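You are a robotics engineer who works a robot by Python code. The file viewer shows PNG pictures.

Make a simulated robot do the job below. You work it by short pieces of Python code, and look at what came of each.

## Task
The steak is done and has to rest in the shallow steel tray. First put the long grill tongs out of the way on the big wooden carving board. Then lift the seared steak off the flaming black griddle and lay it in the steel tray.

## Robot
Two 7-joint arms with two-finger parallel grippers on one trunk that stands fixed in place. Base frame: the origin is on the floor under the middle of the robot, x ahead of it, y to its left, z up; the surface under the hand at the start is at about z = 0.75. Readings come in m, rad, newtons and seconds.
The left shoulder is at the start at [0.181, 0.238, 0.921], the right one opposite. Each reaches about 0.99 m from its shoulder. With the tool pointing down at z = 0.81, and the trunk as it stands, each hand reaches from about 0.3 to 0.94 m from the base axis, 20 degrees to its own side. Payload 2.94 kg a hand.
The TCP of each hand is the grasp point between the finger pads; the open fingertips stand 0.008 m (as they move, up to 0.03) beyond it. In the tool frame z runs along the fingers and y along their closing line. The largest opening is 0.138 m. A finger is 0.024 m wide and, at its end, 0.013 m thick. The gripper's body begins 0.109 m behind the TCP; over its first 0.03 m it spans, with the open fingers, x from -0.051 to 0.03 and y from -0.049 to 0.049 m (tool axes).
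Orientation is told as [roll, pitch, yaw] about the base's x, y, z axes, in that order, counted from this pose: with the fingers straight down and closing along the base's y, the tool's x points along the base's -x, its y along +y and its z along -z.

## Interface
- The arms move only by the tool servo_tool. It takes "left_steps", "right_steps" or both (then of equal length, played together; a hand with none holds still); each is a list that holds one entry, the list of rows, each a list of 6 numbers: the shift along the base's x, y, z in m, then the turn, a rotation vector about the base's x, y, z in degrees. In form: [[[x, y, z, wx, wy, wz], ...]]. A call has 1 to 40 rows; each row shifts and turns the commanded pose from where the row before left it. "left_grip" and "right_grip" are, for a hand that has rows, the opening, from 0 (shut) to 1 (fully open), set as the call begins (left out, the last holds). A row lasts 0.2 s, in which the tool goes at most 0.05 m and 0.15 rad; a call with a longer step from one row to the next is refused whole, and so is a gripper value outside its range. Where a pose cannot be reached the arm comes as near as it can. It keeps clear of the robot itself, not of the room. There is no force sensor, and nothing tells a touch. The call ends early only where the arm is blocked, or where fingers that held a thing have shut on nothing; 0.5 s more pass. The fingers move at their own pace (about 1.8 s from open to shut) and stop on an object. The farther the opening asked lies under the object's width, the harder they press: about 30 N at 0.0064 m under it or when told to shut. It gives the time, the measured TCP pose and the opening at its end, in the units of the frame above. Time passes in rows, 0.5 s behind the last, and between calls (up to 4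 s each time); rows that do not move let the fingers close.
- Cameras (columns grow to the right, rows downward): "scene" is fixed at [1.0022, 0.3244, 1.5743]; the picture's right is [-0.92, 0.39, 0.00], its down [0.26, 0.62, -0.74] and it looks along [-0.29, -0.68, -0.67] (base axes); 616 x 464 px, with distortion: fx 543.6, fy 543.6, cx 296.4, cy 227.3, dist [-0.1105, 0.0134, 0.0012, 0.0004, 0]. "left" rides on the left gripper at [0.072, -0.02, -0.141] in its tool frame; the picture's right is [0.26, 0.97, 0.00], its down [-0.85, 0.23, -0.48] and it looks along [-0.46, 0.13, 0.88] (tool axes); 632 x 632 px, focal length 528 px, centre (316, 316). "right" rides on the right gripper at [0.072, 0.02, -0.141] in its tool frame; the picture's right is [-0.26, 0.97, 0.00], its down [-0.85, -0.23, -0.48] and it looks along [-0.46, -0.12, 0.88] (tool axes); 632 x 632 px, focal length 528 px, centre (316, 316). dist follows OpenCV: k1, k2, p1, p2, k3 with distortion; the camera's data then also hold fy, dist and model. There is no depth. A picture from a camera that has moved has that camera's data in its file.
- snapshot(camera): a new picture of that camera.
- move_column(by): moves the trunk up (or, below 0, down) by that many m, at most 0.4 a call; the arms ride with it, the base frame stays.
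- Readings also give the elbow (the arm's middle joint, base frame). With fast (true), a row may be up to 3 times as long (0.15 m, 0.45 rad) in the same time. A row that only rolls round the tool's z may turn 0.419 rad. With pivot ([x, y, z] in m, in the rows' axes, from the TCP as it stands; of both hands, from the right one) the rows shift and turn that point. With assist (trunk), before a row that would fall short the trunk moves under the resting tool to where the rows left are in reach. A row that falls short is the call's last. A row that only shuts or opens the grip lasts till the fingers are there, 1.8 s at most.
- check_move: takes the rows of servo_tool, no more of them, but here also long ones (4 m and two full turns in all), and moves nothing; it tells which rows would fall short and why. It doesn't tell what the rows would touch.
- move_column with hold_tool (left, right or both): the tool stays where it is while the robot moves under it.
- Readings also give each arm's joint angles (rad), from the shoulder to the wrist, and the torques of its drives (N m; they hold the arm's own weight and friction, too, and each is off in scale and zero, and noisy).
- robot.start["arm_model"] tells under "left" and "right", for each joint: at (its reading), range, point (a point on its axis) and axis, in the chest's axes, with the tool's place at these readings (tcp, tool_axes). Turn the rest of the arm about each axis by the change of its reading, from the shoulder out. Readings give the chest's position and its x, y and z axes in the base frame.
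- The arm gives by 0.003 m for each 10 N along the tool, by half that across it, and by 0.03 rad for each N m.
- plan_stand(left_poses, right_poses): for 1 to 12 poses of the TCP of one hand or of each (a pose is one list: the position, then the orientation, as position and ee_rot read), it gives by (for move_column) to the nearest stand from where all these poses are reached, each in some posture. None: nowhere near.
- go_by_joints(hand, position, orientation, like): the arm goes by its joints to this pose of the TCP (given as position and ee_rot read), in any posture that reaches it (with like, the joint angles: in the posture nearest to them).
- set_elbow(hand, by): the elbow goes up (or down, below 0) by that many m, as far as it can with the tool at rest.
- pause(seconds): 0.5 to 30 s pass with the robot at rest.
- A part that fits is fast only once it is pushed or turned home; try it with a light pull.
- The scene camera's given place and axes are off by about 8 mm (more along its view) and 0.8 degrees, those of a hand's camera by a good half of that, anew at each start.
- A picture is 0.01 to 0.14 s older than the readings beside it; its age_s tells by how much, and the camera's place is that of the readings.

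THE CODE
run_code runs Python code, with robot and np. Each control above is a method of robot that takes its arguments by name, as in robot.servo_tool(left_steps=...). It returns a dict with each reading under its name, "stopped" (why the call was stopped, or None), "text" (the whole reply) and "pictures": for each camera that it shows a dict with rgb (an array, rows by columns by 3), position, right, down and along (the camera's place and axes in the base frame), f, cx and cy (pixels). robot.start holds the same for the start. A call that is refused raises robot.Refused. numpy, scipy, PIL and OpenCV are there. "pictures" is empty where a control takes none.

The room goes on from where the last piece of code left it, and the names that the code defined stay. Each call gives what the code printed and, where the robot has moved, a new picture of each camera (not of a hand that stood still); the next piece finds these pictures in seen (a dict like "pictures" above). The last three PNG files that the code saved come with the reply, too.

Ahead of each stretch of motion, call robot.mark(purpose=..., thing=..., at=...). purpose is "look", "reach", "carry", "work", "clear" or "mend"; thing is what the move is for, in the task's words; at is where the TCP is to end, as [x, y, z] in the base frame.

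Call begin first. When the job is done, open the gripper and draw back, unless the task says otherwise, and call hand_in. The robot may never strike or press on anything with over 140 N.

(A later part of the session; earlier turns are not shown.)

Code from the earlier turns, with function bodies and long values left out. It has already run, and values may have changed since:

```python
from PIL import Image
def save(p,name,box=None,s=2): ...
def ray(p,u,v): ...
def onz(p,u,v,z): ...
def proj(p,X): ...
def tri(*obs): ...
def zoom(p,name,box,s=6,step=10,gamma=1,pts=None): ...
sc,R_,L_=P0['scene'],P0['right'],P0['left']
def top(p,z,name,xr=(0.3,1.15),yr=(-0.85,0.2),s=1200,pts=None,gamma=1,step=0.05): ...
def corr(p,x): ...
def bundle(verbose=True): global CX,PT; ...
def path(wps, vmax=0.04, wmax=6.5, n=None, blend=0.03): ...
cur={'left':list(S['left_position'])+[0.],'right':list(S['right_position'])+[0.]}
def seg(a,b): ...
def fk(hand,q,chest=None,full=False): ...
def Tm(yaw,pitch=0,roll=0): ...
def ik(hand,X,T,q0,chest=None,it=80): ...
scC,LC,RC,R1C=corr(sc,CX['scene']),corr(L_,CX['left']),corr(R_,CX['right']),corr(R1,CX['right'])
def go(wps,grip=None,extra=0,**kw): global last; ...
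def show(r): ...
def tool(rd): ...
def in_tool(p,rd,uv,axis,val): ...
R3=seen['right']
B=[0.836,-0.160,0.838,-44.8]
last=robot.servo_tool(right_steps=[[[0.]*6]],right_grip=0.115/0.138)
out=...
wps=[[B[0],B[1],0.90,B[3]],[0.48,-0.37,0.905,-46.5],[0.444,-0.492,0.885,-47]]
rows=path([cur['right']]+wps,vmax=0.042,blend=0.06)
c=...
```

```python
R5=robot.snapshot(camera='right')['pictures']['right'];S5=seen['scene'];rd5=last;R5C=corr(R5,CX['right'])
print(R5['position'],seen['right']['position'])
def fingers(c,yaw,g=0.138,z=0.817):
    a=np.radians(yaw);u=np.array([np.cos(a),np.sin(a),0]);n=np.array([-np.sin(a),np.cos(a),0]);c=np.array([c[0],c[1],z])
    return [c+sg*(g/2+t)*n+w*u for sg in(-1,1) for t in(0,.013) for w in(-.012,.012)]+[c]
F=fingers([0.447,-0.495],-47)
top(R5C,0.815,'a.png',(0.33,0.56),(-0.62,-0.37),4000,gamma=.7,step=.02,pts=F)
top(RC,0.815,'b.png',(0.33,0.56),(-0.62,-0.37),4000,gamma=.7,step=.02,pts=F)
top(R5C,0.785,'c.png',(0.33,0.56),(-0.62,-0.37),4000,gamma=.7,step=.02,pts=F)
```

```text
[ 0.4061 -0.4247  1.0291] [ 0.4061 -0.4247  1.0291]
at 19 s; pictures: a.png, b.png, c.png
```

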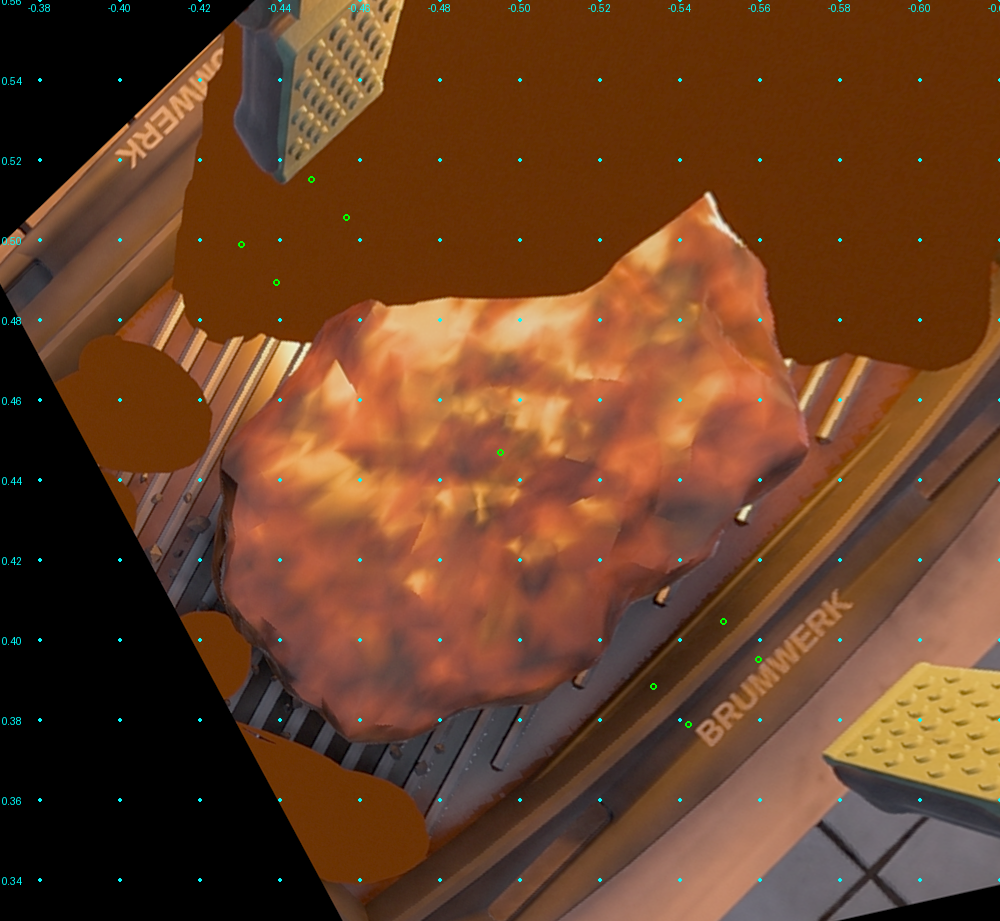

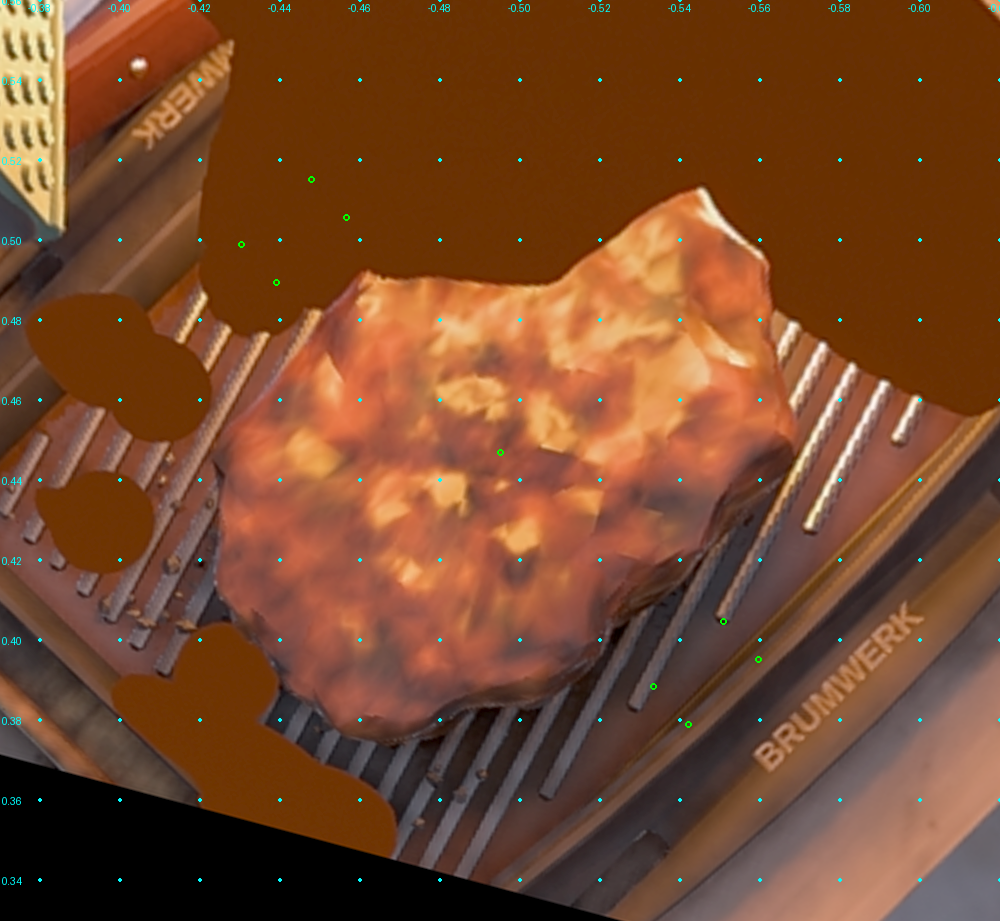

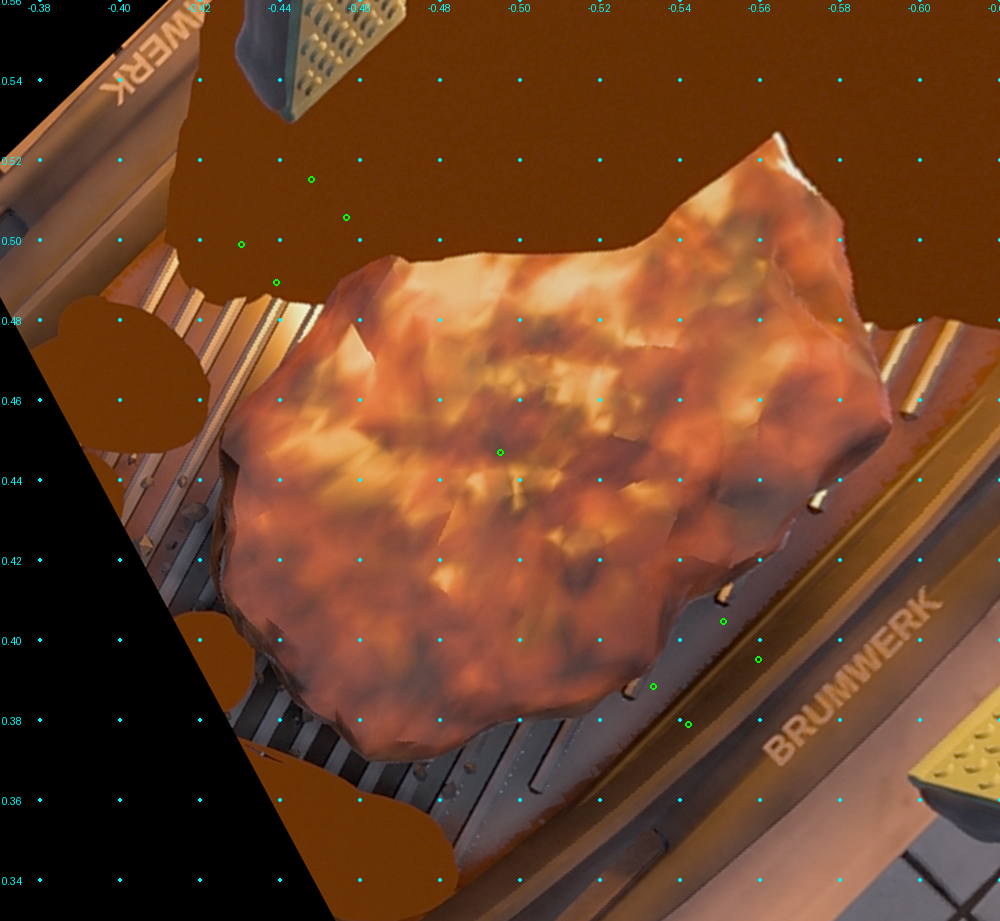

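```python
cur['right']=list(last['right_position'])+[float(np.degrees(last['right_ee_rot'][2]))]
print(cur['right'])
cur['right']=[0.444,-0.492,0.885,-47]
K=[0.449,-0.495,0.800,-44]
robot.mark(purpose='reach',thing='seared steak',at=K[:3])
r=go([[K[0],K[1],0.85,K[3]],K],vmax=0.025,blend=0.02)
if r['stopped'] is None and np.linalg.norm(np.array(r['right_position'])-K[:3])<0.004:
    last=robot.servo_tool(right_steps=[[[0.]*6]],right_grip=0.6);show(last)
```

```text
[0.4424, -0.4908, 0.8868, -46.69606030316209]
stopped None {'time_s': 21.3, 'right_position': [0.4483, -0.495, 0.8003], 'right_ee_rot': [-0.002, -0.002, -0.767], 'right_finger_gap': 0.1375, 'right_joint angles': [2.119, 2.267, -1.422, 2.356, 1.988, -1.696, 1.333], 'right_joint torques': [5.14, -1.31, 9.74, -4.77, -1.08, 0.08, 0.04], 'right_elbow': [0.107, -0.5966, 1.0008], "right joints allow a turn about the tool's z of": [1.745, -4.363], 'chest position': [0.1357, -0.0008, 0.8989]}
stopped None {'time_s': 22.4, 'right_position': [0.4474, -0.4943, 0.805], 'right_ee_rot': [0.002, -0.005, -0.768], 'right_finger_gap': 0.0896, 'right_joint angles': [2.122, 2.267, -1.414, 2.351, 1.993, -1.702, 1.333], 'right_joint torques': [2.83, -2.31, 7.23, -4.11, -0.42, -0.24, 0.07], 'right_elbow': [0.1093, -0.5975, 0.9973], "right joints allow a turn about the tool's z of": [1.745, -4.363], 'chest position': [0.1352, -0.0003, 0.8991]}
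at 22 s; pictures: scene, right
```

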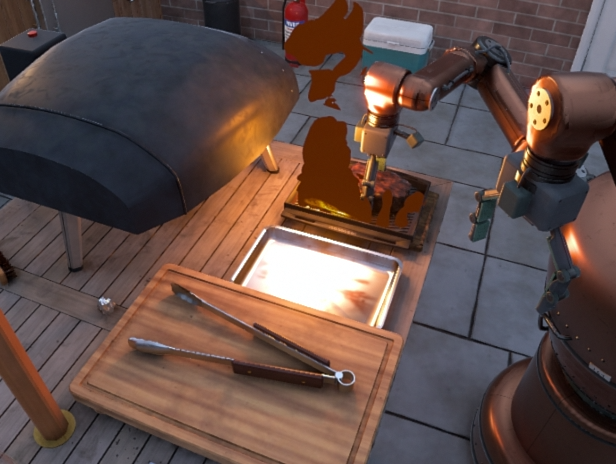

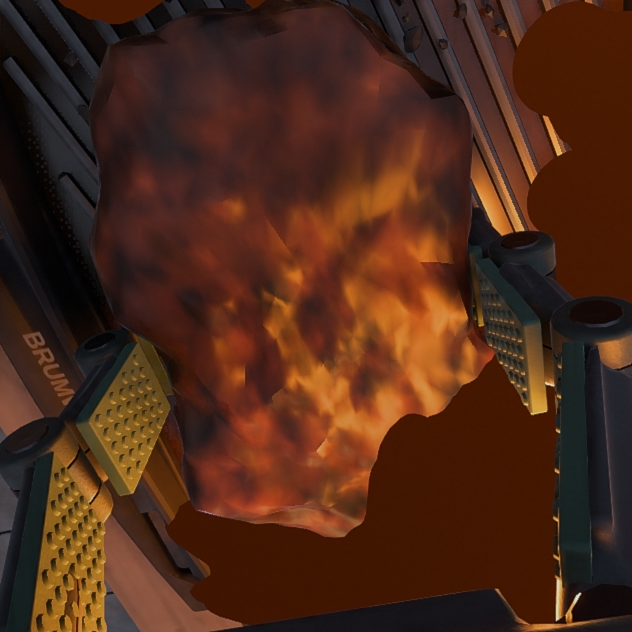

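```python
R6=seen['right'];rd6=last
for nm,p,uvs in (('scene',scC,[(269,225.5),(403,261),(340,242),(392,293),(250,252)]),('left',LC,[(118,264),(90,292),(50,170)]),('right',RC,[(563,493),(610,463),(525,481)])):
    for uv in uvs:
        X=onz(p,*uv,0.775);print(nm,uv,X,'u %.3f n %.3f'%((X[0]-X[1])*.7071,(X[0]+X[1])*.7071))
robot.mark(purpose='carry',thing='seared steak',at=[0.662,-0.329,0.785])
r=go([[K[0],K[1],0.855,K[3]]],grip=0.5,vmax=0.02)
```

```text
scene (269, 225.5) [ 0.701 -0.49   0.775] u 0.842 n 0.149
scene (403, 261) [ 0.4904 -0.2852  0.775 ] u 0.548 n 0.145
scene (340, 242) [ 0.5832 -0.3846  0.775 ] u 0.684 n 0.140
scene (392, 293) [ 0.555  -0.2204  0.775 ] u 0.548 n 0.237
scene (250, 252) [ 0.7662 -0.43    0.775 ] u 0.846 n 0.238
left (118, 264) [ 0.6283 -0.1567  0.775 ] u 0.555 n 0.333
left (90, 292) [ 0.6583 -0.1762  0.775 ] u 0.590 n 0.341
left (50, 170) [ 0.5678 -0.2093  0.775 ] u 0.549 n 0.254
right (563, 493) [ 0.8335 -0.3649  0.775 ] u 0.847 n 0.331
right (610, 463) [ 0.8026 -0.3169  0.775 ] u 0.792 n 0.343
right (525, 481) [ 0.806  -0.4022  0.775 ] u 0.854 n 0.286
stopped None {'time_s': 24.2, 'right_position': [0.4485, -0.4948, 0.8563], 'right_ee_rot': [-0.003, 0.0, -0.766], 'right_finger_gap': 0.0762, 'right_joint angles': [2.145, 2.224, -1.279, 2.267, 2.093, -1.841, 1.354], 'right_joint torques': [6.14, -2.18, 11.7, -6.04, -1.33, -0.09, 0.08], 'right_elbow': [0.1238, -0.5995, 1.0077], "right joints allow a turn about the tool's z of": [1.745, -4.363], 'chest position': [0.1358, -0.0011, 0.8988]}
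at 24 s; pictures: scene, right
```

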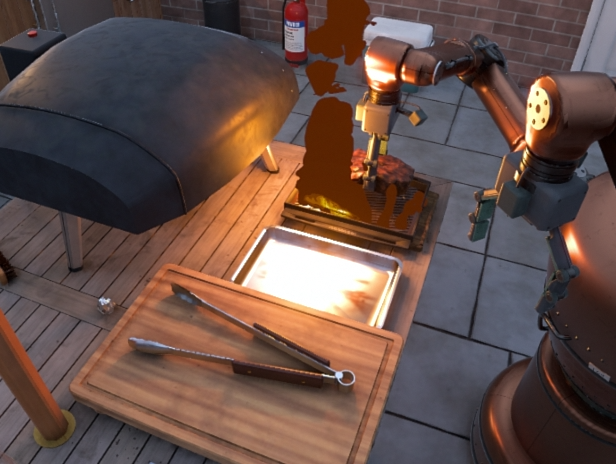

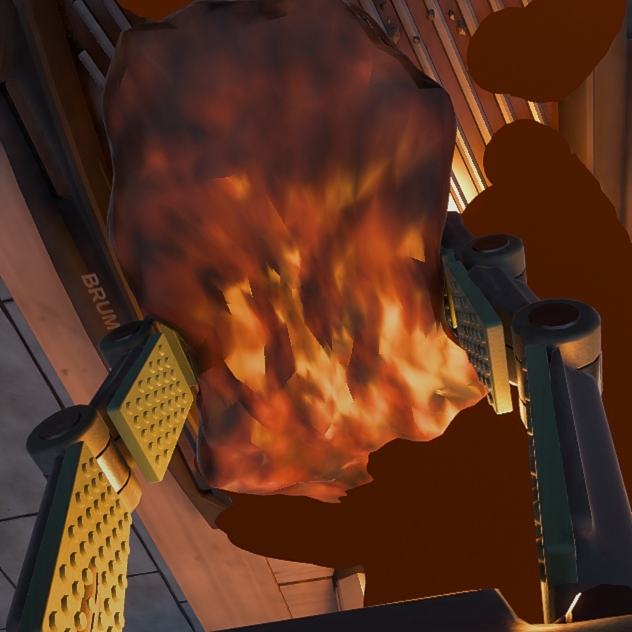

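```python
R7=seen['right'];S7=seen['scene'];rd7=last
a=np.radians(-44);u=np.array([np.cos(a),np.sin(a),0]);n=np.array([-np.sin(a),np.cos(a),0])
pts=[np.array([K[0],K[1],z])+n*nn+u*uu for z in (0.785,0.82) for nn,uu in ((.05,-.05),(0.04,0),(0,-.08))]
zoom(S7,'a.png',(320,110,450,250),8,gamma=.6,pts=pts)
```

```text
at 24 s; pictures: a.png
```

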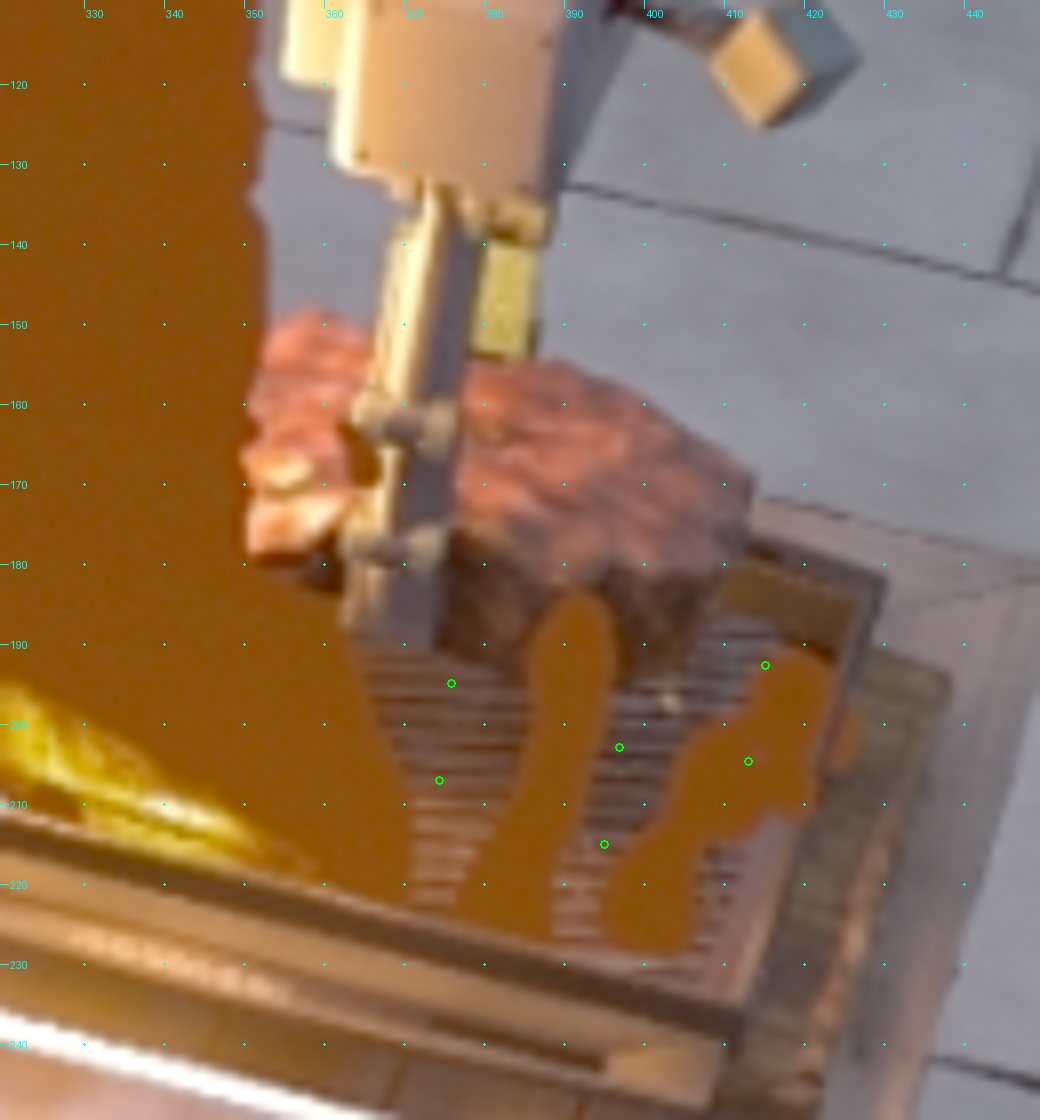

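```python
print(tri((R1C,489,350),(corr(R3,CX['right']),536,360)))
D=[0.662,-0.3255,0.793,-45]
wps=[[0.51,-0.41,0.86,-44.4],[D[0],D[1],0.85,-45],D]
rows=path([cur['right']]+wps,vmax=0.028,blend=0.04)
c=robot.check_move(right_steps=[rows])['text'];print(c)
if 'every row' in c:
    robot.mark(purpose='carry',thing='seared steak',at=[D[0],D[1],0.789])
    r=go(wps,vmax=0.028,blend=0.04)
```

```text
(array([ 0.6729, -0.3553,  0.7708]), [0.0007, 0.0007])
every row is in reach
stopped None {'time_s': 27.8, 'right_position': [0.6609, -0.3247, 0.7951], 'right_ee_rot': [0.002, -0.006, -0.785], 'right_finger_gap': 0.0745, 'right_joint angles': [2.032, 1.52, -1.342, 1.983, 1.897, -1.623, 1.71], 'right_joint torques': [19.57, 5.61, 12.22, -4.71, -1.2, -0.07, 0.0], 'right_elbow': [0.3765, -0.5428, 1.0239], "right joints allow a turn about the tool's z of": [1.222, -4.712], 'chest position': [0.1358, -0.0007, 0.899]}
at 28 s; pictures: scene, right
```

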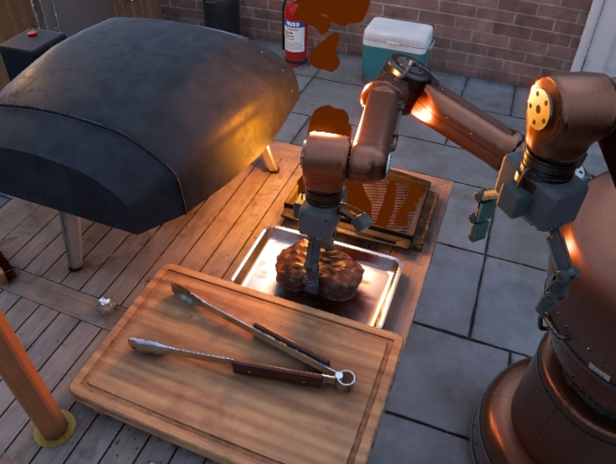

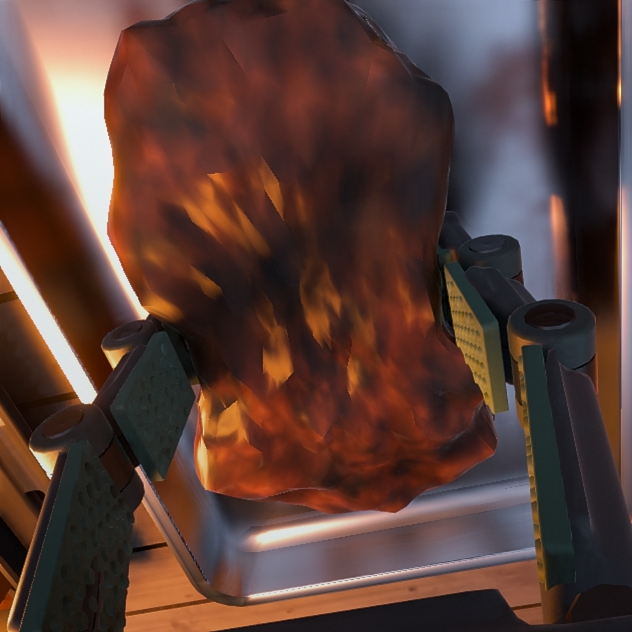

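```python
R8=seen['right'];R8C=corr(R8,CX['right'])
print(tri((R1C,489,350),(RC,547,358)),tri((R1C,489,350),(RC,547,358),(corr(R3,CX['right']),536,360)))
print(tri((R1C,420,459),(R8C,243,521)),tri((R1C,557,410),(RC,535,426)),tri((R1C,497,232),(scC,338,288)))
zoom(seen['scene'],'a.png',(220,200,420,340),6,gamma=.7)
Image.fromarray(np.hstack([R6['rgb'],R7['rgb'],R8['rgb']])).save('b.png')
```

```text
(array([ 0.6819, -0.3625,  0.7493]), [0.0041, 0.0041]) (array([ 0.6838, -0.3618,  0.7496]), [0.0027, 0.0057, 0.0036])
(array([ 0.7003, -0.4665,  0.749 ]), [0.0006, 0.0006]) (array([ 0.7565, -0.3803,  0.7517]), [0.0001, 0.0001]) (array([ 0.6364, -0.2919,  0.7545]), [0.0037, 0.0037])
at 28 s; pictures: a.png, b.png
```

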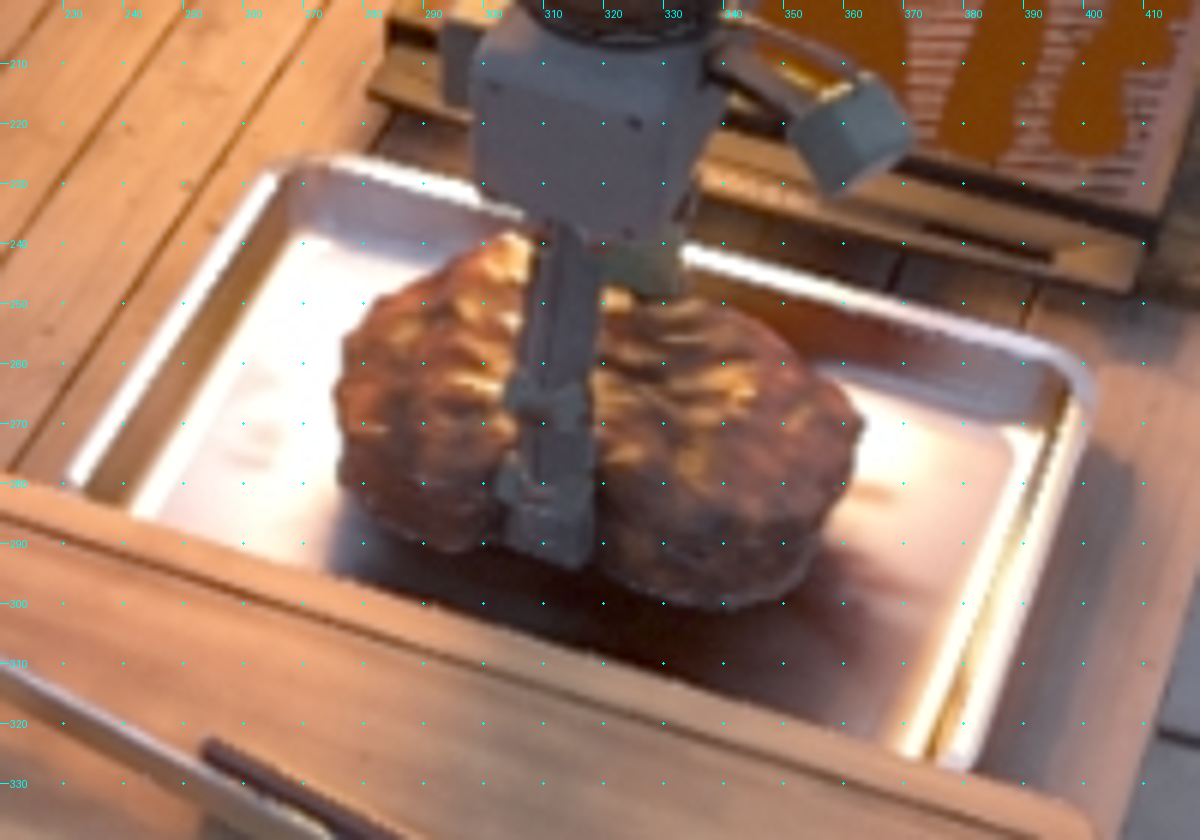

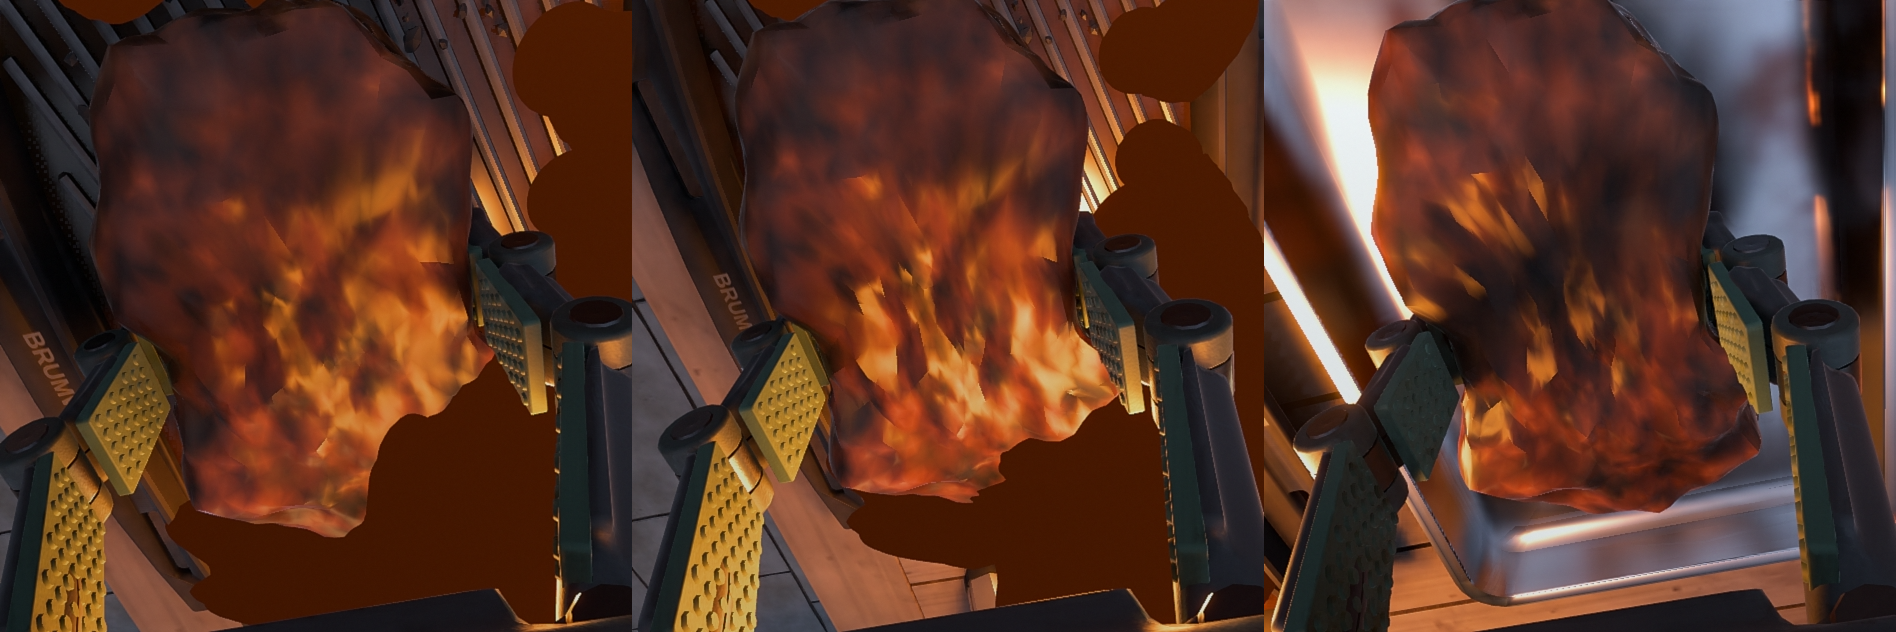

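```python
r=go([[D[0],D[1],0.786,D[3]]],n=2)
robot.mark(purpose='clear',thing='seared steak',at=[0.60,-0.29,0.95])
last=robot.servo_tool(right_steps=[[[0.]*6]],right_grip=0.132/0.138);show(last)
```

```text
stopped None {'time_s': 28.5, 'right_position': [0.6619, -0.3249, 0.7909], 'right_ee_rot': [0.001, -0.007, -0.783], 'right_finger_gap': 0.075, 'right_joint angles': [2.061, 1.522, -1.388, 1.984, 1.899, -1.602, 1.707], 'right_joint torques': [17.12, 3.95, 10.14, -4.07, -1.22, 0.12, 0.01], 'right_elbow': [0.3729, -0.5414, 1.0247], "right joints allow a turn about the tool's z of": [1.222, -4.712], 'chest position': [0.1358, -0.0007, 0.8995]}
stopped None {'time_s': 29.6, 'right_position': [0.6608, -0.3243, 0.7866], 'right_ee_rot': [-0.001, 0.003, -0.785], 'right_finger_gap': 0.1321, 'right_joint angles': [2.054, 1.52, -1.389, 1.983, 1.899, -1.599, 1.705], 'right_joint torques': [18.61, 3.72, 11.48, -4.33, -1.08, 0.04, 0.03], 'right_elbow': [0.3757, -0.5398, 1.0265], "right joints allow a turn about the tool's z of": [1.222, -4.712], 'chest position': [0.1361, -0.0008, 0.8993]}
at 30 s; pictures: scene, right
```

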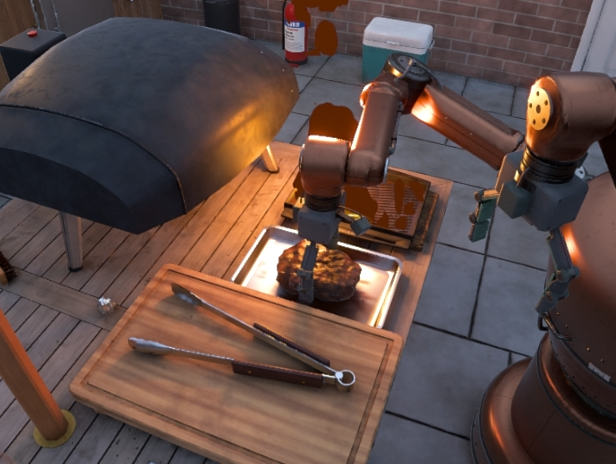

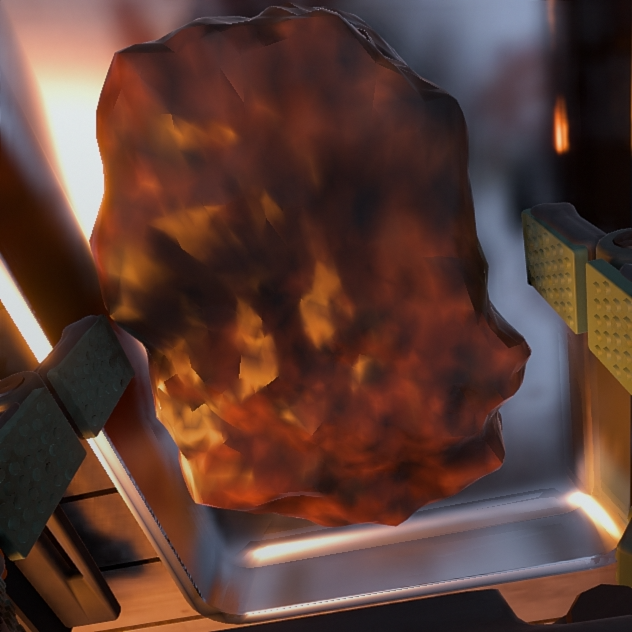

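```python
wps=[[D[0],D[1],0.88,D[3]],[0.58,-0.29,0.96,-45]]
rows=path([cur['right']]+wps,vmax=0.035,blend=0.04)
c=robot.check_move(right_steps=[rows])['text'];print(c)
if 'every row' in c:
    robot.mark(purpose='clear',thing='seared steak',at=wps[-1][:3])
    r=go(wps,grip=1,vmax=0.035,blend=0.04)
    Sf=robot.snapshot(camera='scene')['pictures']['scene']
    Image.fromarray(np.hstack([sc['rgb'],Sf['rgb']])).resize((1848,696),Image.LANCZOS).save('a.png')
```

```text
every row is in reach
stopped None {'time_s': 32.1, 'right_position': [0.5801, -0.2884, 0.9607], 'right_ee_rot': [-0.001, 0.003, -0.785], 'right_finger_gap': 0.138, 'right_joint angles': [2.342, 1.525, -1.208, 1.965, 2.206, -1.932, 1.887], 'right_joint torques': [17.03, -0.78, 9.68, -6.32, -0.86, -0.07, 0.0], 'right_elbow': [0.3558, -0.5311, 1.0784], "right joints allow a turn about the tool's z of": [1.222, -4.887], 'chest position': [0.1342, 0.0008, 0.9003]}
at 32 s; pictures: scene, right, a.png
```

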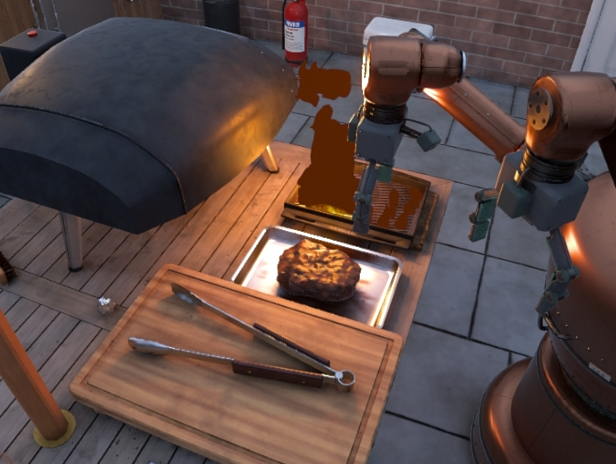

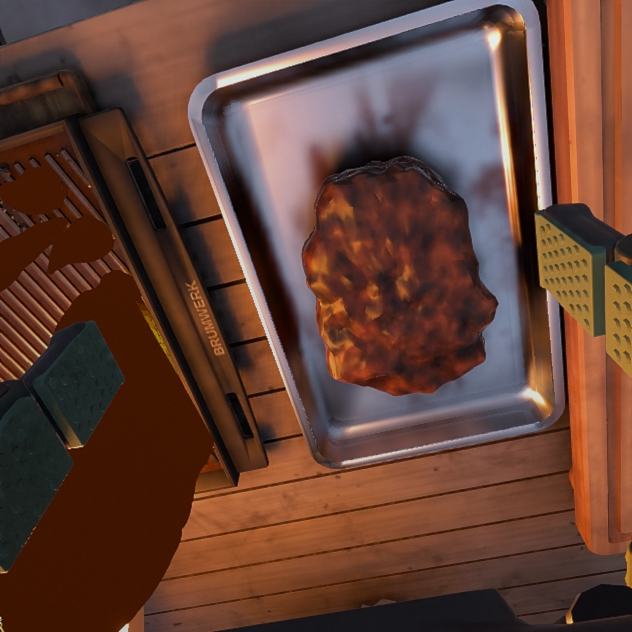

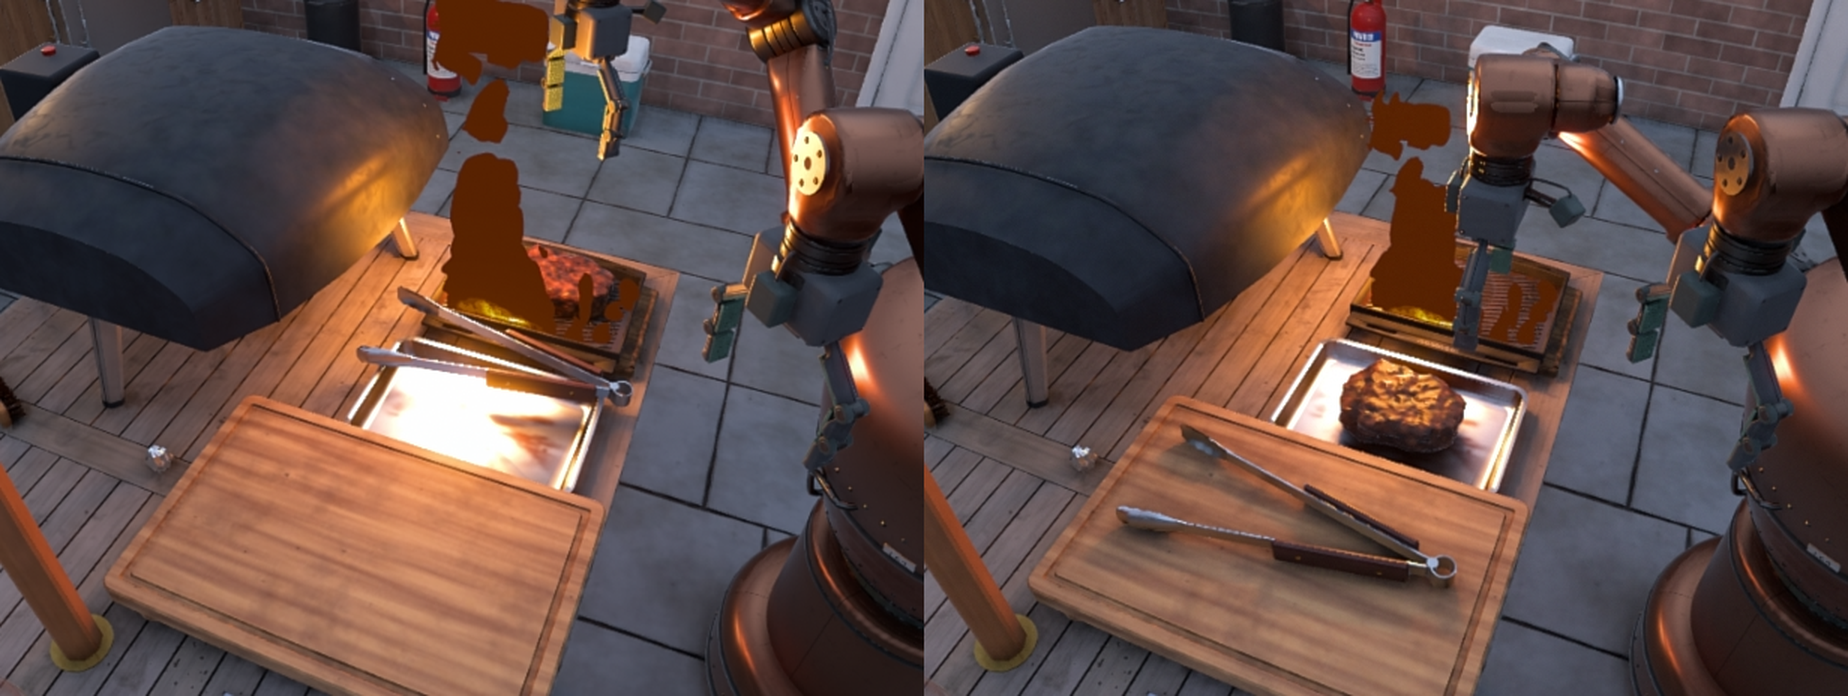

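Request:
hand_in()

```text
Handed in.
```

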